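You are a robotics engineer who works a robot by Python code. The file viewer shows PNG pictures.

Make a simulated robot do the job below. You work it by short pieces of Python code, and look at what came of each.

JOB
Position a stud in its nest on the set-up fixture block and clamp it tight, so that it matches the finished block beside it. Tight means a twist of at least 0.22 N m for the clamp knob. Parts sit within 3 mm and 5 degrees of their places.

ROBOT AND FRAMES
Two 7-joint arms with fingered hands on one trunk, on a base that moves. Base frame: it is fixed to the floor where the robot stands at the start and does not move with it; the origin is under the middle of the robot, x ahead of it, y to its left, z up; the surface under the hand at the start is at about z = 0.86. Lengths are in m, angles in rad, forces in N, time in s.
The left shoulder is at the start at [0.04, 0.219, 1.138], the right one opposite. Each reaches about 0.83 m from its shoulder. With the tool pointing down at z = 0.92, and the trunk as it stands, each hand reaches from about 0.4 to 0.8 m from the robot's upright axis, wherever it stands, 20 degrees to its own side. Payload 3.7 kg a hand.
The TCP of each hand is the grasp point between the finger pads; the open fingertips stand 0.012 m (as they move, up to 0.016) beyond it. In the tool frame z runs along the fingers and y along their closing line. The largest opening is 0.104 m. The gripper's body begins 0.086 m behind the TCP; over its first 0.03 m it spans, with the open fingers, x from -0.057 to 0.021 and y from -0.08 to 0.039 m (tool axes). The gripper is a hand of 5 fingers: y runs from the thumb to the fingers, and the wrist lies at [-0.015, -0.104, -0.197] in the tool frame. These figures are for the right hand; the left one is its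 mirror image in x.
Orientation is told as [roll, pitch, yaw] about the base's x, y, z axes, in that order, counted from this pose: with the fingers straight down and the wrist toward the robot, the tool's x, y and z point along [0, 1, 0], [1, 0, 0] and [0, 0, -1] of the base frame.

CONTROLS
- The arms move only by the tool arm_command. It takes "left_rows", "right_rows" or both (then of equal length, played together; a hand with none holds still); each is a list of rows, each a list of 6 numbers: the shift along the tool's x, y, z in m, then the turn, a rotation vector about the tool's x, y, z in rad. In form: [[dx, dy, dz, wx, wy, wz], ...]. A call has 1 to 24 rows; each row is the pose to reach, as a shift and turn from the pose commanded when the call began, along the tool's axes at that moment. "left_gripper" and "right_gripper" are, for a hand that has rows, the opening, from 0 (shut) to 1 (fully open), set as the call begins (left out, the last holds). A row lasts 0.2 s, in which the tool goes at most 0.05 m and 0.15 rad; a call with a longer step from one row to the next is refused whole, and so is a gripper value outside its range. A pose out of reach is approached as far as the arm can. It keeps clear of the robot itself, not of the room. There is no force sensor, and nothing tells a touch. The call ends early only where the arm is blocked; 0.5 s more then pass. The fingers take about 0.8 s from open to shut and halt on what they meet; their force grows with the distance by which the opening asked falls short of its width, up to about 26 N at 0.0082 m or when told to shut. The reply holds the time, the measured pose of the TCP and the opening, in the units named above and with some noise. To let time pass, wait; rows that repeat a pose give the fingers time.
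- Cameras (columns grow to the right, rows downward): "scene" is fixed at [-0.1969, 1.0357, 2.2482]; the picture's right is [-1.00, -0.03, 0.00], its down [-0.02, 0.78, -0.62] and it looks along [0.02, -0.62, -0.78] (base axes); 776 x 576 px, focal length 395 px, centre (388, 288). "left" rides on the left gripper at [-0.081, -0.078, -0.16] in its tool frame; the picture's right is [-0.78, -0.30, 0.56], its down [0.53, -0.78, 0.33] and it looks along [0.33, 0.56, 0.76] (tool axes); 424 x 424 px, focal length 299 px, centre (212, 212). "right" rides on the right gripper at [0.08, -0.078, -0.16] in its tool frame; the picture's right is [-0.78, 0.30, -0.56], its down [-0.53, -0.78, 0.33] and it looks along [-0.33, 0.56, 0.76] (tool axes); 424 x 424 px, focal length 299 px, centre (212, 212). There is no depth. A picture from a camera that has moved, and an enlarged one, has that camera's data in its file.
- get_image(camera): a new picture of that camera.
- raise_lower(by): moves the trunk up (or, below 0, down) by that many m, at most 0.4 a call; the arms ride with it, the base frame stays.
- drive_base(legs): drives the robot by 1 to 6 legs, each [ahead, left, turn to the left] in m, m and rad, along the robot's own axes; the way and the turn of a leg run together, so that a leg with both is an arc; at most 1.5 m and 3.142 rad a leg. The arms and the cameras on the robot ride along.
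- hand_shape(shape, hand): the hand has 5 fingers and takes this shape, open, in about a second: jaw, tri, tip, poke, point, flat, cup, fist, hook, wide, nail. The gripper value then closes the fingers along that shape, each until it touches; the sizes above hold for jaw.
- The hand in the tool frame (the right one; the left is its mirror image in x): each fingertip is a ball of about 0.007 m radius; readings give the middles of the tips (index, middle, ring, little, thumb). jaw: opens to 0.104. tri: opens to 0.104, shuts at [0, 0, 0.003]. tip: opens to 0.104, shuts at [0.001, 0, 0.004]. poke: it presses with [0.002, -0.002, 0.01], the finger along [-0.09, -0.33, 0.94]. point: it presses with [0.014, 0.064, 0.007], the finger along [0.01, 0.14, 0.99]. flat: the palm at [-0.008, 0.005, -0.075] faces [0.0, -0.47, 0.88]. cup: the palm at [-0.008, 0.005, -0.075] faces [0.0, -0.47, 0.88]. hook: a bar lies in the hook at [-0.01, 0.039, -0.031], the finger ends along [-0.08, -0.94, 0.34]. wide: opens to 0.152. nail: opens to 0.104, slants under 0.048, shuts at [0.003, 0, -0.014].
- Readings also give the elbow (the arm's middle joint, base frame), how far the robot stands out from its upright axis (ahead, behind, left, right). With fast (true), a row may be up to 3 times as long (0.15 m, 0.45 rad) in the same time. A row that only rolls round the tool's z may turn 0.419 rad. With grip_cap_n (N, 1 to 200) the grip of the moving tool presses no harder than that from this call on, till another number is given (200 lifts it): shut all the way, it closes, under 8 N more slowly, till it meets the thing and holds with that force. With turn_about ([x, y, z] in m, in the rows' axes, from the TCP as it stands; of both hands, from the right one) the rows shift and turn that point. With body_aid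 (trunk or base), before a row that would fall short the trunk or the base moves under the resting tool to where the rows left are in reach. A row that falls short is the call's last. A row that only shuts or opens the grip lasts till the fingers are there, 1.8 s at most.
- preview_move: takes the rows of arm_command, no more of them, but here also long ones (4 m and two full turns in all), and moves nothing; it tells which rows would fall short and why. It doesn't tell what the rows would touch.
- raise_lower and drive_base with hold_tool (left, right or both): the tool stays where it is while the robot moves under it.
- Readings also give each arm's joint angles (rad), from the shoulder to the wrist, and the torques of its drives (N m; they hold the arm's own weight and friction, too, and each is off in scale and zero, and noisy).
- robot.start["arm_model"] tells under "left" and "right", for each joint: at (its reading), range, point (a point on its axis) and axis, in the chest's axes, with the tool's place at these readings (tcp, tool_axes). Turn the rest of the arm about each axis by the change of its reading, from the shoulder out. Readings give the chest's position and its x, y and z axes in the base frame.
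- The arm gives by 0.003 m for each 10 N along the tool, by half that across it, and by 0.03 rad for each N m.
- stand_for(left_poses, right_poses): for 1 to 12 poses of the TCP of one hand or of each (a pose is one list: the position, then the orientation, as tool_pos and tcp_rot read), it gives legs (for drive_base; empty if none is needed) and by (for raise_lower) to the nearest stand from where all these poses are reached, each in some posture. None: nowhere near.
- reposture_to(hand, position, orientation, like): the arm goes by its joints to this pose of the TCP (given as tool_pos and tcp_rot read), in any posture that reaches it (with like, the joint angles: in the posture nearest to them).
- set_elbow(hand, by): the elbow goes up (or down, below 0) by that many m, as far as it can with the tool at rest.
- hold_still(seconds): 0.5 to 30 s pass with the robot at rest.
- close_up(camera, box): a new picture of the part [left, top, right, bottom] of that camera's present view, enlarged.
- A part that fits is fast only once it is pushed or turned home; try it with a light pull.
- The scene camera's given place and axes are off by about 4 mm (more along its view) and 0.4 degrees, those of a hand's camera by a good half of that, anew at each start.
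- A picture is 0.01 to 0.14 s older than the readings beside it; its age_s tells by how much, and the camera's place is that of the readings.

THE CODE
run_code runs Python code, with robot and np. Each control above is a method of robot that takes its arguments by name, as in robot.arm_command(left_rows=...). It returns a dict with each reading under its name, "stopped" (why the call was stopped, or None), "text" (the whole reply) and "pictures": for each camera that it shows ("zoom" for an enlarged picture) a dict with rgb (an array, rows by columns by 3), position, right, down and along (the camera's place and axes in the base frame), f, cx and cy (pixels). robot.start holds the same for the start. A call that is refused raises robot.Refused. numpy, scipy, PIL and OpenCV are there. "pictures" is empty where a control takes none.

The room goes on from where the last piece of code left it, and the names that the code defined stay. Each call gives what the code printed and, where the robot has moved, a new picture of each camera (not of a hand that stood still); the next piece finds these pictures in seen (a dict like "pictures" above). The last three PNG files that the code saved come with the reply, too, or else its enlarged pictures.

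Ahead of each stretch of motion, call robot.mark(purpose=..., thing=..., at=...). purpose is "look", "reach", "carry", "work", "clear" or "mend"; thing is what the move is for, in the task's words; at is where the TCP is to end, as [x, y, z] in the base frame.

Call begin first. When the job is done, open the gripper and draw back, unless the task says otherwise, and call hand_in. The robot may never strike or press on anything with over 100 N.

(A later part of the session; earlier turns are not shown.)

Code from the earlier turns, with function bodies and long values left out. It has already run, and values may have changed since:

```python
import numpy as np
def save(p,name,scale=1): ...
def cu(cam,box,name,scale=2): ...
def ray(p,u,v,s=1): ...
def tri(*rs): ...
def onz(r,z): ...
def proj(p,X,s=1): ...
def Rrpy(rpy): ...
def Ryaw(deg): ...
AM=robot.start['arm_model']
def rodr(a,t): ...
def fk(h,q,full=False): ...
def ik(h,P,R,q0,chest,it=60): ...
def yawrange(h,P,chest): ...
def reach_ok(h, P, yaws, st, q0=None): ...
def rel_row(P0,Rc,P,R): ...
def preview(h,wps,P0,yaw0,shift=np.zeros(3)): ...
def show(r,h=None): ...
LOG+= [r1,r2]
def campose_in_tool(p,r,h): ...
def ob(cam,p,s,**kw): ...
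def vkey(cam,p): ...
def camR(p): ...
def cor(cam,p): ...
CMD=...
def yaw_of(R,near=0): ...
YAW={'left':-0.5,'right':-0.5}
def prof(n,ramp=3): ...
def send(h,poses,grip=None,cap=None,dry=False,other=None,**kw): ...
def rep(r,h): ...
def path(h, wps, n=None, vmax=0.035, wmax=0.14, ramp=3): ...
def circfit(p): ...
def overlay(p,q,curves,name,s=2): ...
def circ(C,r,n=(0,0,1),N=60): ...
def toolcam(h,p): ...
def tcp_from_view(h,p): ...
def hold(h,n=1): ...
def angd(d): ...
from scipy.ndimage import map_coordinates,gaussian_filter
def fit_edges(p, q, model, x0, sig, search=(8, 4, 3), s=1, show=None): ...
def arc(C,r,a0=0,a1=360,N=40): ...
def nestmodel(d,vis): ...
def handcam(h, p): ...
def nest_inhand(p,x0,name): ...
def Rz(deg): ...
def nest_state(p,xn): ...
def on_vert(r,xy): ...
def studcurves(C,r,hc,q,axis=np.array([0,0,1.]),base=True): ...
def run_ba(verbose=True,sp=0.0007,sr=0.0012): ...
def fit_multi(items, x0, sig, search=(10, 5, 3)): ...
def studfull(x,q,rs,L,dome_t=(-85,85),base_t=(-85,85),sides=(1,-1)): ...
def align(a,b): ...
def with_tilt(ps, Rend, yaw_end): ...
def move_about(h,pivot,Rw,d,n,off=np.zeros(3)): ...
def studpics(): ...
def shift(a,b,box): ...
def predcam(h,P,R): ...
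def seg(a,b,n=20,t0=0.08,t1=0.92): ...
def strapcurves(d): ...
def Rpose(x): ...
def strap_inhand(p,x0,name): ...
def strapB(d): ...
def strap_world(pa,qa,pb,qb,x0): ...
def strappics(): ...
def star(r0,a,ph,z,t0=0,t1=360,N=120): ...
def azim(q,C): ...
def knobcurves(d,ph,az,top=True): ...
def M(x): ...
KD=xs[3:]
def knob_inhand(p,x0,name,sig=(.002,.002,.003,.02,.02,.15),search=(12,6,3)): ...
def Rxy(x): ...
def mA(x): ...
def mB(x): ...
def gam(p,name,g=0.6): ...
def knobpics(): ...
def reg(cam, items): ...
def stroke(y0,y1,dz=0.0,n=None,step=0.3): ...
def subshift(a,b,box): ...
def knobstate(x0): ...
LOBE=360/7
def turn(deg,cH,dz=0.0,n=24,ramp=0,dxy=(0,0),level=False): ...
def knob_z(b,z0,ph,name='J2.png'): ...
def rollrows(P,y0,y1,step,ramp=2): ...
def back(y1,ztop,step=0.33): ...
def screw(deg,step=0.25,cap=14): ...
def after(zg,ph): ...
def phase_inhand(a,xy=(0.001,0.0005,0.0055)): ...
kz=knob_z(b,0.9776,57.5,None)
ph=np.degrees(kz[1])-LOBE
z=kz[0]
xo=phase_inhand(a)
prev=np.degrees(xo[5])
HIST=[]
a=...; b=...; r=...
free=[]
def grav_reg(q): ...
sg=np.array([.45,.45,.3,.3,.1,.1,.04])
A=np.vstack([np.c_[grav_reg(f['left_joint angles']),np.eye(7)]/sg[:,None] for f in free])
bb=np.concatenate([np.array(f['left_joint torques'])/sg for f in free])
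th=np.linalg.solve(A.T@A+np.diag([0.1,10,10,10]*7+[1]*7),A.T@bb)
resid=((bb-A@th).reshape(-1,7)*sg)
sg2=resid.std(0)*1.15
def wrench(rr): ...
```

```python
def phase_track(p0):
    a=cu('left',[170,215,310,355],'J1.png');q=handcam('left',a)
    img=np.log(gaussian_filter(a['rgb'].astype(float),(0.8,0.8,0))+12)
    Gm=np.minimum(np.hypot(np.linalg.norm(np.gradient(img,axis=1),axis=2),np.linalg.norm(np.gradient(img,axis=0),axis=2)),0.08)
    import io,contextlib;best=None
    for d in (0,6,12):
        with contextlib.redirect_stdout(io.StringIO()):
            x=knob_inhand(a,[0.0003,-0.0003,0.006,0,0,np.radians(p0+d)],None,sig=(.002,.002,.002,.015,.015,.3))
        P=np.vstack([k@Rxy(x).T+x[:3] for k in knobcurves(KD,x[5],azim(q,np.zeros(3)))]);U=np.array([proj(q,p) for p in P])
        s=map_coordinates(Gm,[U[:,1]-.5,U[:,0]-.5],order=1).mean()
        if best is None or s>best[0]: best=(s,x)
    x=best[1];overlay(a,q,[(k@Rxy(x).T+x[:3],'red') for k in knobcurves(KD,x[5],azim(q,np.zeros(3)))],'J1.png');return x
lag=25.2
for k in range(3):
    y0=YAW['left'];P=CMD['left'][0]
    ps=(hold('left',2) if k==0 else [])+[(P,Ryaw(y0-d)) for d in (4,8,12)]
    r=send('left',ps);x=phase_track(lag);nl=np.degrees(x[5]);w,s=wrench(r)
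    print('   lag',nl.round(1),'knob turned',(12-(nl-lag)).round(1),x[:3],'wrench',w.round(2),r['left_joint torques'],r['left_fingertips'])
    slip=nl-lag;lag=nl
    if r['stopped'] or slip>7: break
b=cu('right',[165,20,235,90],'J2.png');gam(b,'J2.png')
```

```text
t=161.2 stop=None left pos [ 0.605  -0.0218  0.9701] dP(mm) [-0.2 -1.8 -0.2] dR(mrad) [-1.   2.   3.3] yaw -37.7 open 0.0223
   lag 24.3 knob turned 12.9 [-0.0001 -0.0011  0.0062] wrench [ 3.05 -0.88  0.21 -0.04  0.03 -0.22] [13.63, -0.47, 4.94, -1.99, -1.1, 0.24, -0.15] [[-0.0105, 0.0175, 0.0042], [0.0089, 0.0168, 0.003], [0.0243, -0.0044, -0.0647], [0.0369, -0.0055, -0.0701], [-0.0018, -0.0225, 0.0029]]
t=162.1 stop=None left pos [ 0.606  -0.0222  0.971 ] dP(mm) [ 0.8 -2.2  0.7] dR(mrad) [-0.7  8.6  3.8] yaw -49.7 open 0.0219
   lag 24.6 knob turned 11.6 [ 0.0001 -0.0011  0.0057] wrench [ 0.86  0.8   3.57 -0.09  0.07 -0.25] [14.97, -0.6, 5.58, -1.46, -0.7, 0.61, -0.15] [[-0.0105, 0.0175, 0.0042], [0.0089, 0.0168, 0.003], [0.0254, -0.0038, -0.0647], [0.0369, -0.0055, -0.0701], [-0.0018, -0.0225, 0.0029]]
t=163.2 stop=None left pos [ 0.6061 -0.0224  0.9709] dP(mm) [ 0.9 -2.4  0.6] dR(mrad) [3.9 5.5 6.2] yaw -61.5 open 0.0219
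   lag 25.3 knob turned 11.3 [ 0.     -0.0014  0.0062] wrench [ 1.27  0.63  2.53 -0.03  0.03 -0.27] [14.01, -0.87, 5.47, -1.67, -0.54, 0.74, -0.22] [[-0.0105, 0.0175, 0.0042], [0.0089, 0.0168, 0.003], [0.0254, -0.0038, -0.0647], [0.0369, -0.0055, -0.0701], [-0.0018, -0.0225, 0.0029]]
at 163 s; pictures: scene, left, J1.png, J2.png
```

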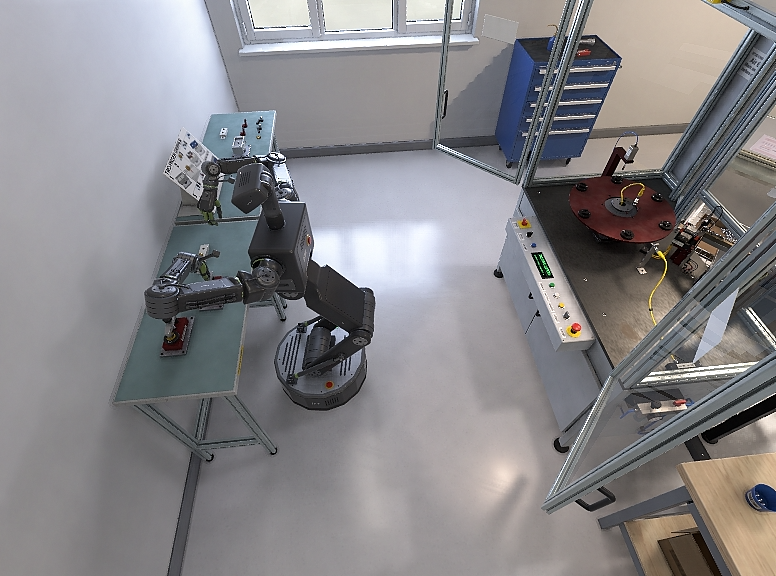

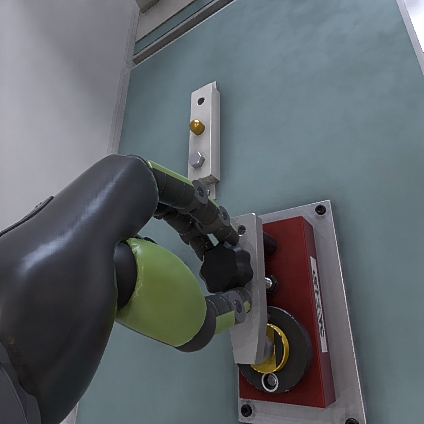

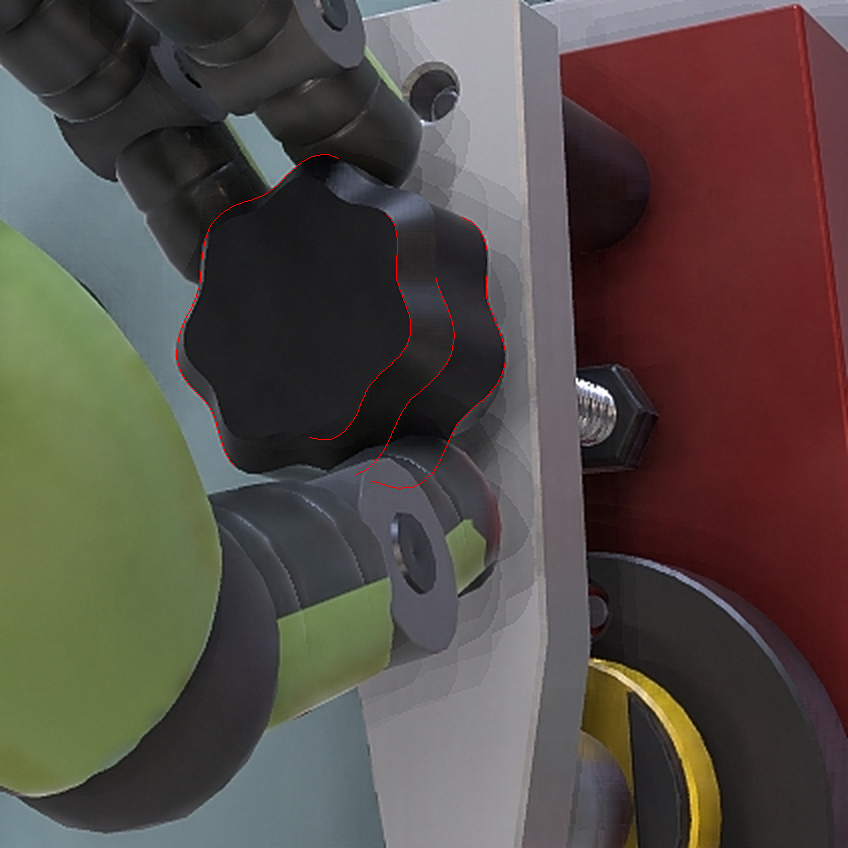

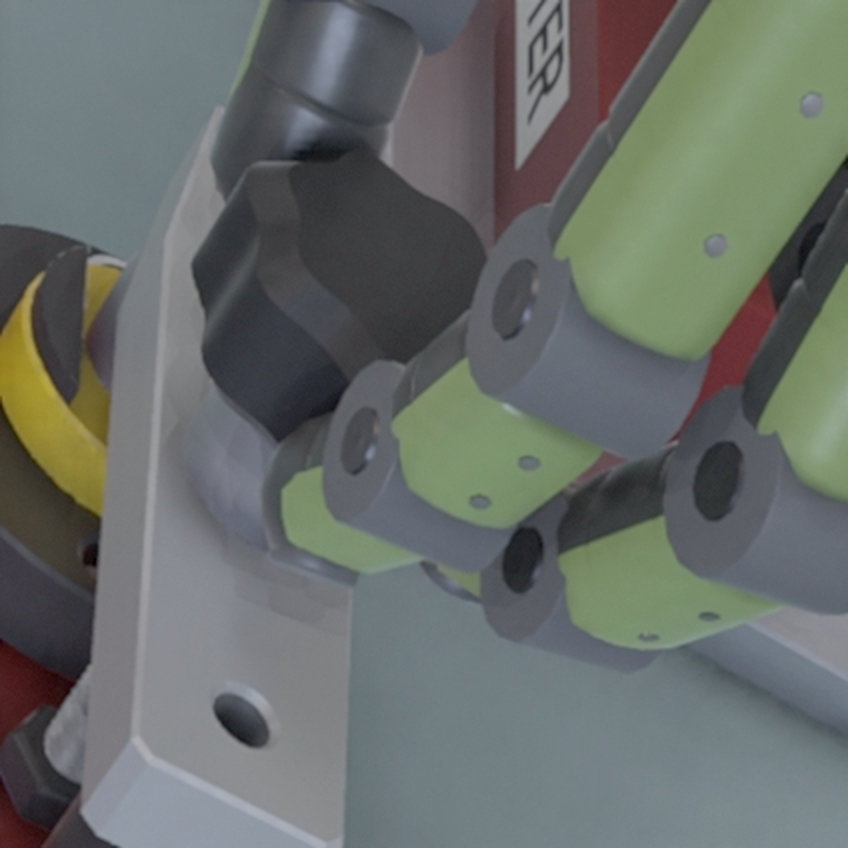

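```python
for k in range(6):
    y0=YAW['left'];P=CMD['left'][0]
    r=send('left',[(P,Ryaw(y0-d)) for d in (5,11,17)]);x=phase_track(lag);nl=np.degrees(x[5]);w,s=wrench(r)
    print('   lag',nl.round(1),'knob turned',(17-(nl-lag)).round(1),x[:3],'wrench',w.round(2),r['left_joint torques'],r['left_opening'])
    slip=nl-lag;lag=nl
    if r['stopped'] or slip>7 or w[5]<-0.55: break
b=cu('right',[165,20,235,90],'J2.png');gam(b,'J2.png')
```

```text
t=164.1 stop=None left pos [ 0.606  -0.0225  0.9711] dP(mm) [ 0.8 -2.5  0.8] dR(mrad) [0.  0.  8.9] yaw -78.4 open 0.0223
   lag 27.9 knob turned 14.5 [ 0.0005 -0.0014  0.006 ] wrench [ 0.64  4.7   4.49 -0.11  0.03 -0.35] [14.96, 0.6, 5.64, -1.35, -0.29, 0.34, -0.32] 0.0223
t=165.1 stop=None left pos [ 0.6057 -0.0225  0.9713] dP(mm) [ 0.5 -2.5  1. ] dR(mrad) [-2.8  2.3  8.6] yaw -95.4 open 0.0224
   lag 29.3 knob turned 15.6 [ 0.0007 -0.0011  0.0059] wrench [-0.43  4.15  3.97 -0.08  0.06 -0.42] [15.32, 0.09, 5.98, -0.34, 0.23, -0.02, -0.29] 0.0224
t=166.1 stop=None left pos [ 0.6056 -0.0228  0.9714] dP(mm) [ 0.4 -2.8  1.1] dR(mrad) [-5.5  2.3 18.3] yaw -111.8 open 0.0224
   lag 31.0 knob turned 15.3 [ 0.0009 -0.0012  0.0057] wrench [ 1.63  3.73  4.35 -0.04  0.12 -0.55] [16.4, 0.0, 6.51, -0.89, 0.26, -0.16, -0.39] 0.0224
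t=167.0 stop=None left pos [ 0.6053 -0.0241  0.9712] dP(mm) [ 0.1 -4.1  0.9] dR(mrad) [-5.8  8.7 14. ] yaw -129.1 open 0.0225
   lag 33.3 knob turned 14.7 [ 0.0009 -0.0013  0.0058] wrench [ 1.94  3.73  4.58 -0.08  0.16 -0.62] [17.41, 0.29, 6.55, -0.65, 0.5, -0.52, -0.43] 0.0225
at 167 s; pictures: scene, left, J1.png, J2.png
```

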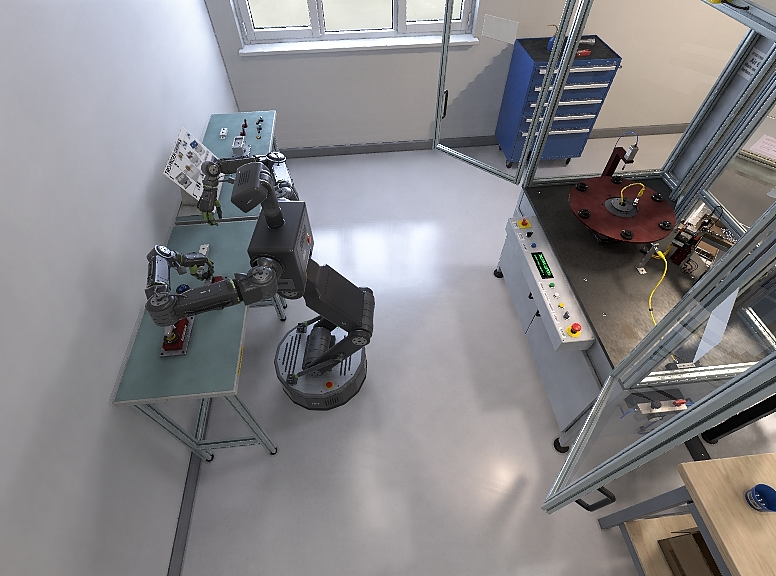

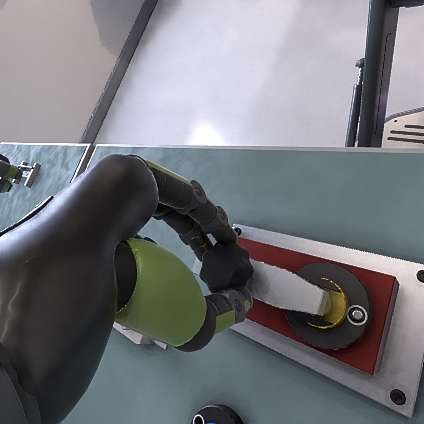

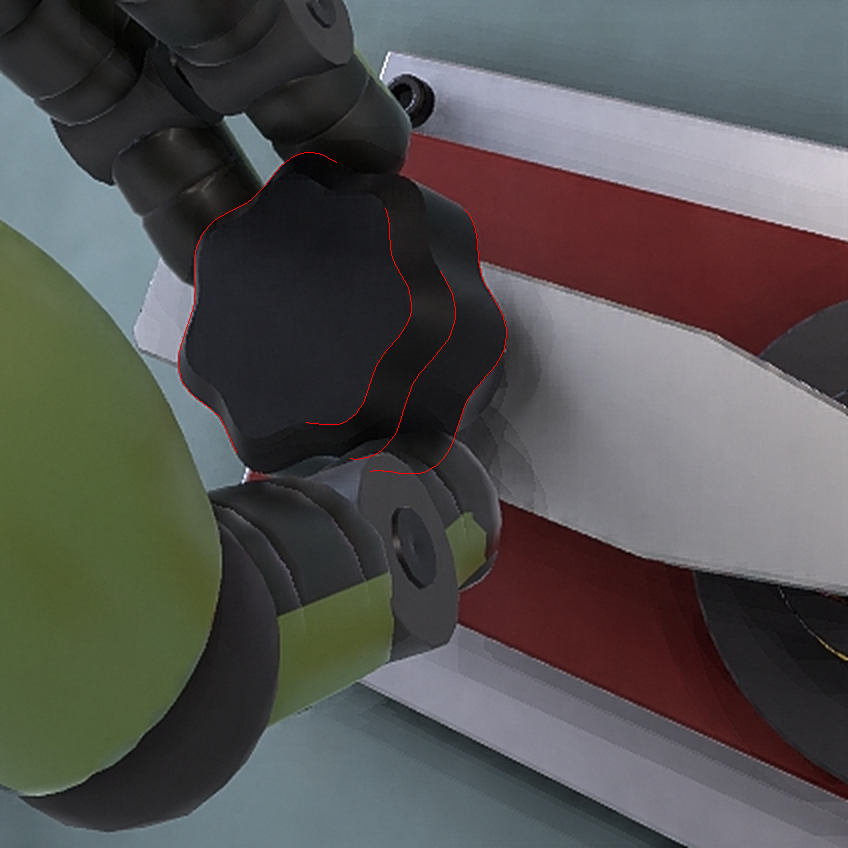

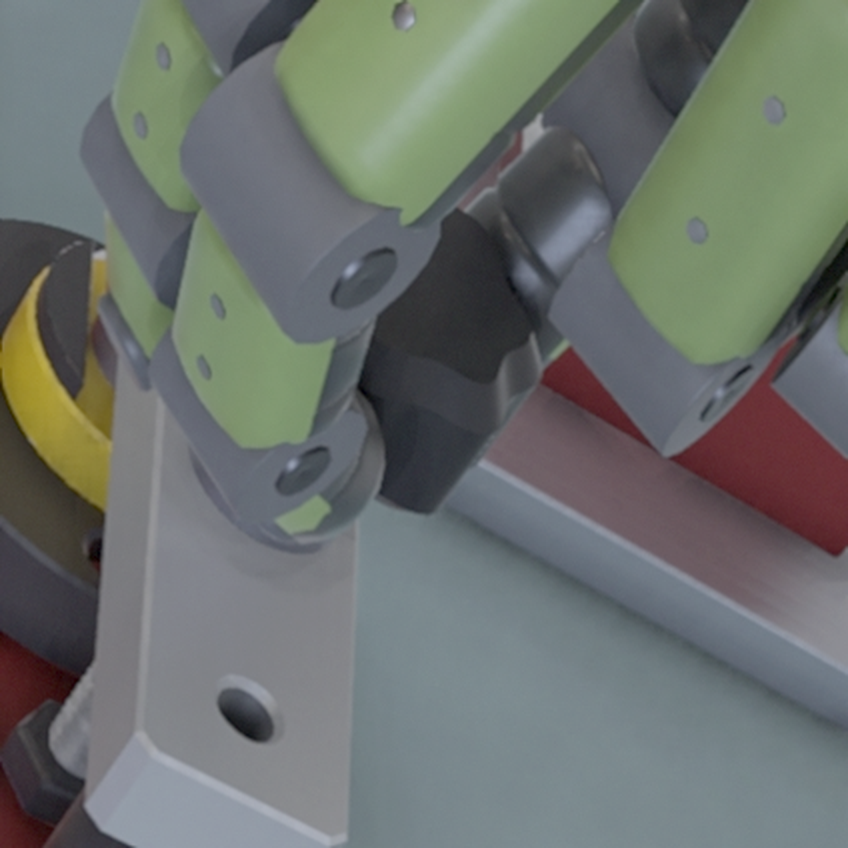

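```python
kz0=knob_z(b,0.9775,58.5,None)
robot.mark(purpose='clear',thing='clamp knob',at=[0.60,0.07,1.10])
P=CMD['left'][0];y0=YAW['left']
r=send('left',hold('left',2),grip=0.8)
ps=path('left',[([P[0],P[1],1.04],y0),([0.60,0.07,1.10],-105)],vmax=0.035)
pv=send('left',ps,dry=True)
if 'every row' in pv['text']:
    r=send('left',ps)
    b=cu('right',[165,20,235,90],'J2.png');kz=knob_z(b,0.9775,58.5,None)
    Z1=cu('right',[110,0,280,170],'Z1.png');gam(Z1,'Z1.png',0.75)
    lq=cor('left',robot.get_image(camera='left')['pictures']['left']);u=np.clip(proj(lq,[0.602,-0.01,0.94]),65,359);print(u)
    Z2=cu('left',[u[0]-65,u[1]-65,u[0]+65,u[1]+65],'Z2.png')
    Z3=cu('scene',[120,235,260,400],'Z3.png',1.6)
```

```text
knob top z 0.9777 phase 58.7 dx 0.3 match 0.99
t=168.7 stop=None left pos [ 0.6047 -0.0218  0.9724] dP(mm) [-0.5 -1.8  2.1] dR(mrad) [-2.   6.9  1. ] yaw -129.8 open 0.0839
every row is in reach
left fingertips at the last pose, as now bent (base frame): [[0.579, 0.023, 1.097], [0.596, 0.019, 1.097], [0.626, 0.069, 1.157], [0.637, 0.067, 1.163], [0.612, 0.117, 1.098]]
t=170.8 stop=None left pos [0.5986 0.0678 1.1021] dP(mm) [-1.4 -2.2  2.1] dR(mrad) [-1.2  3.4 -2.4] yaw -105.1 open 0.0839
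knob top z 0.9777 phase 59.5 dx 0.1 match 0.99
[259.9191 248.1975]
at 171 s; pictures: scene, left, Z1.png, Z2.png, Z3.png
```

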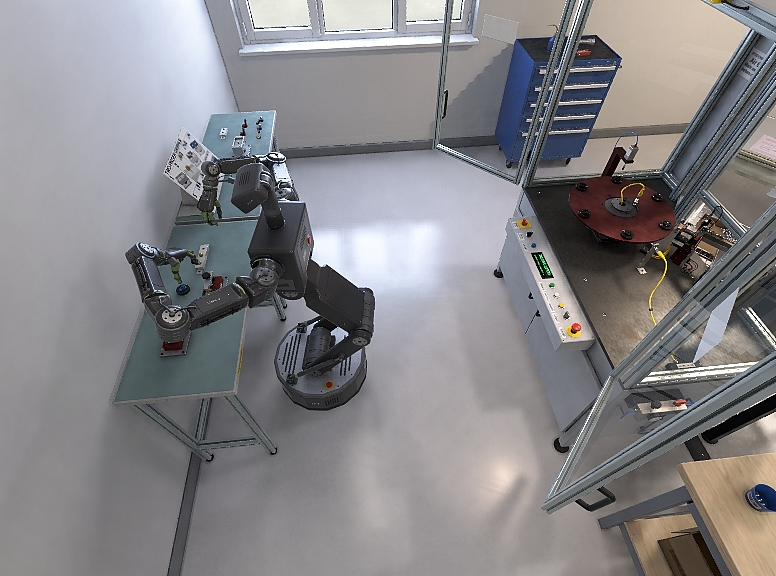

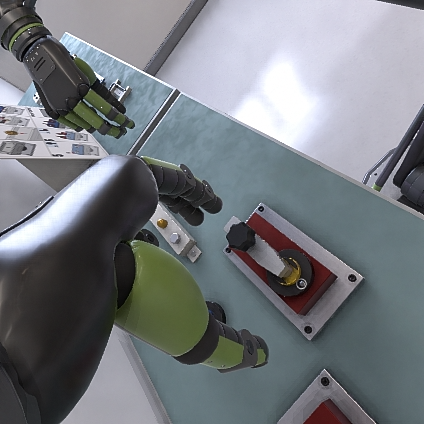

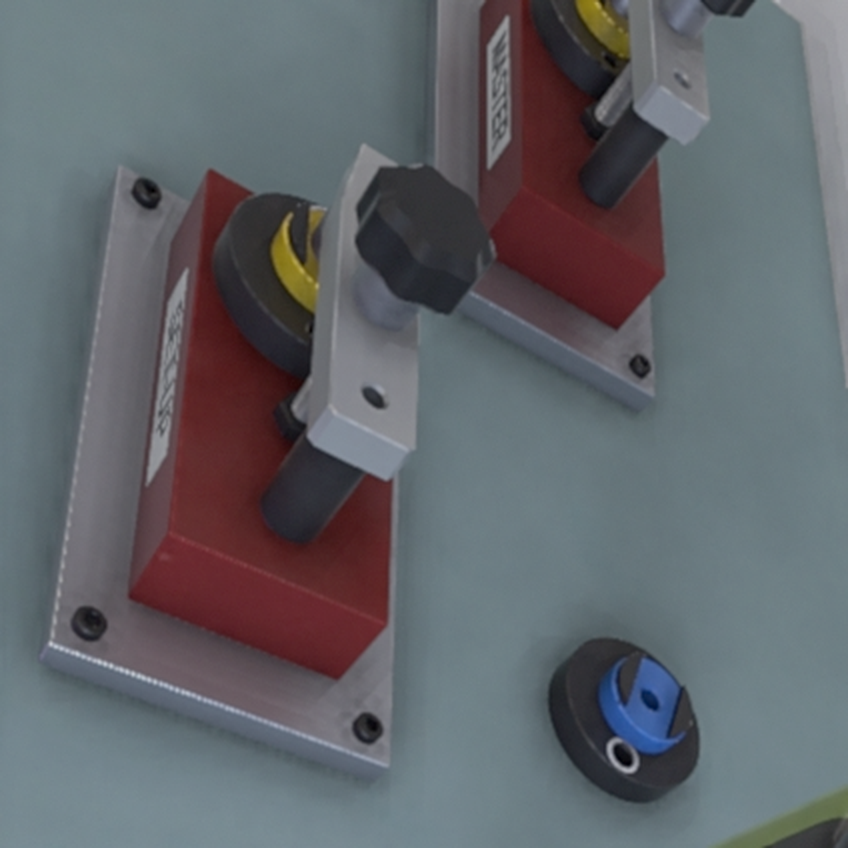

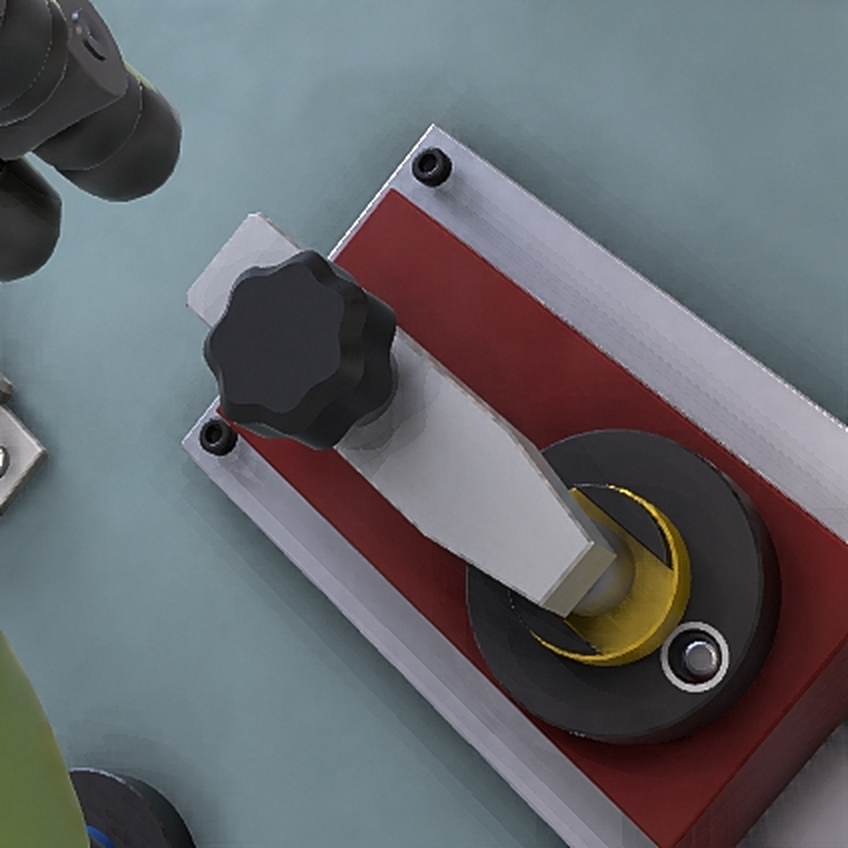

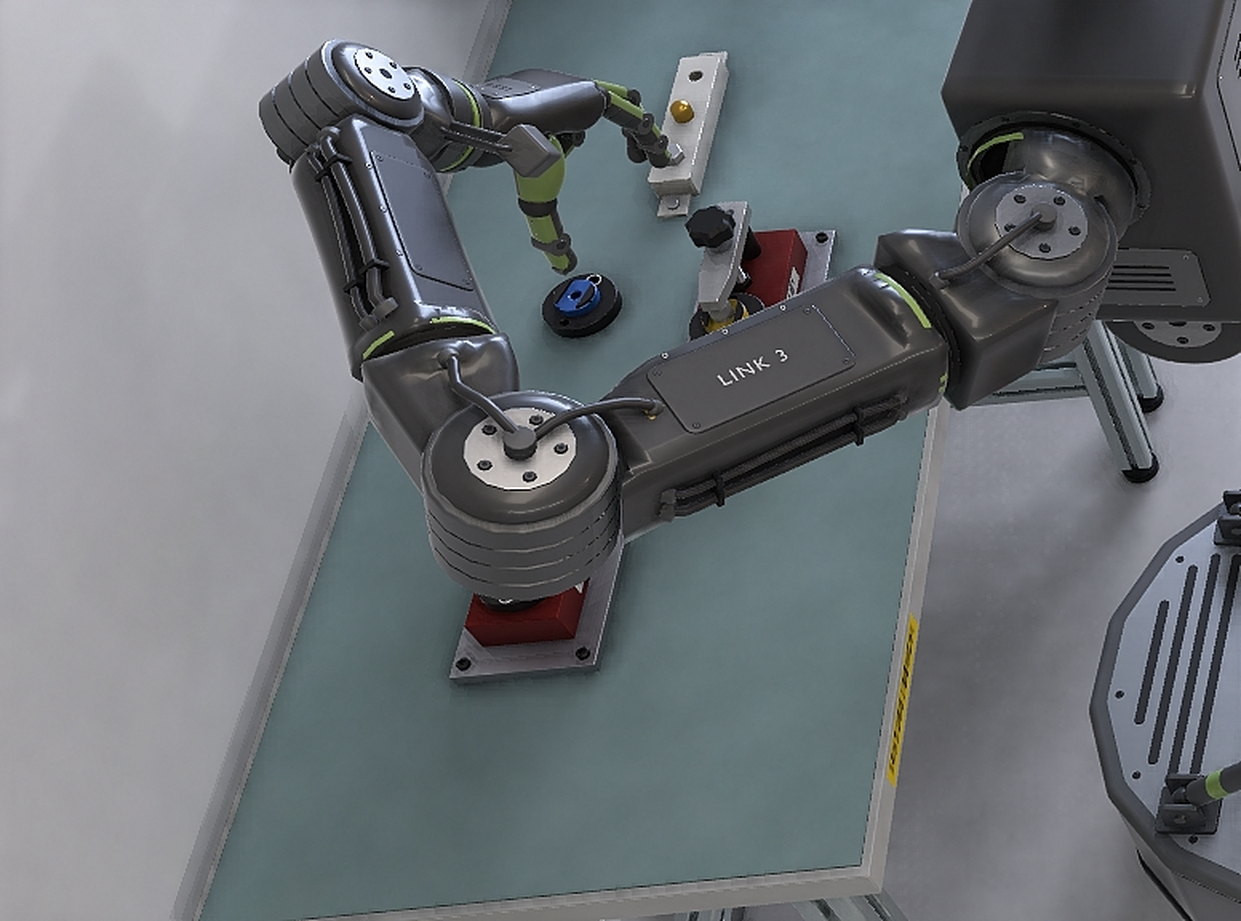

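Request:
hand_in()

```text
Handed in.
```

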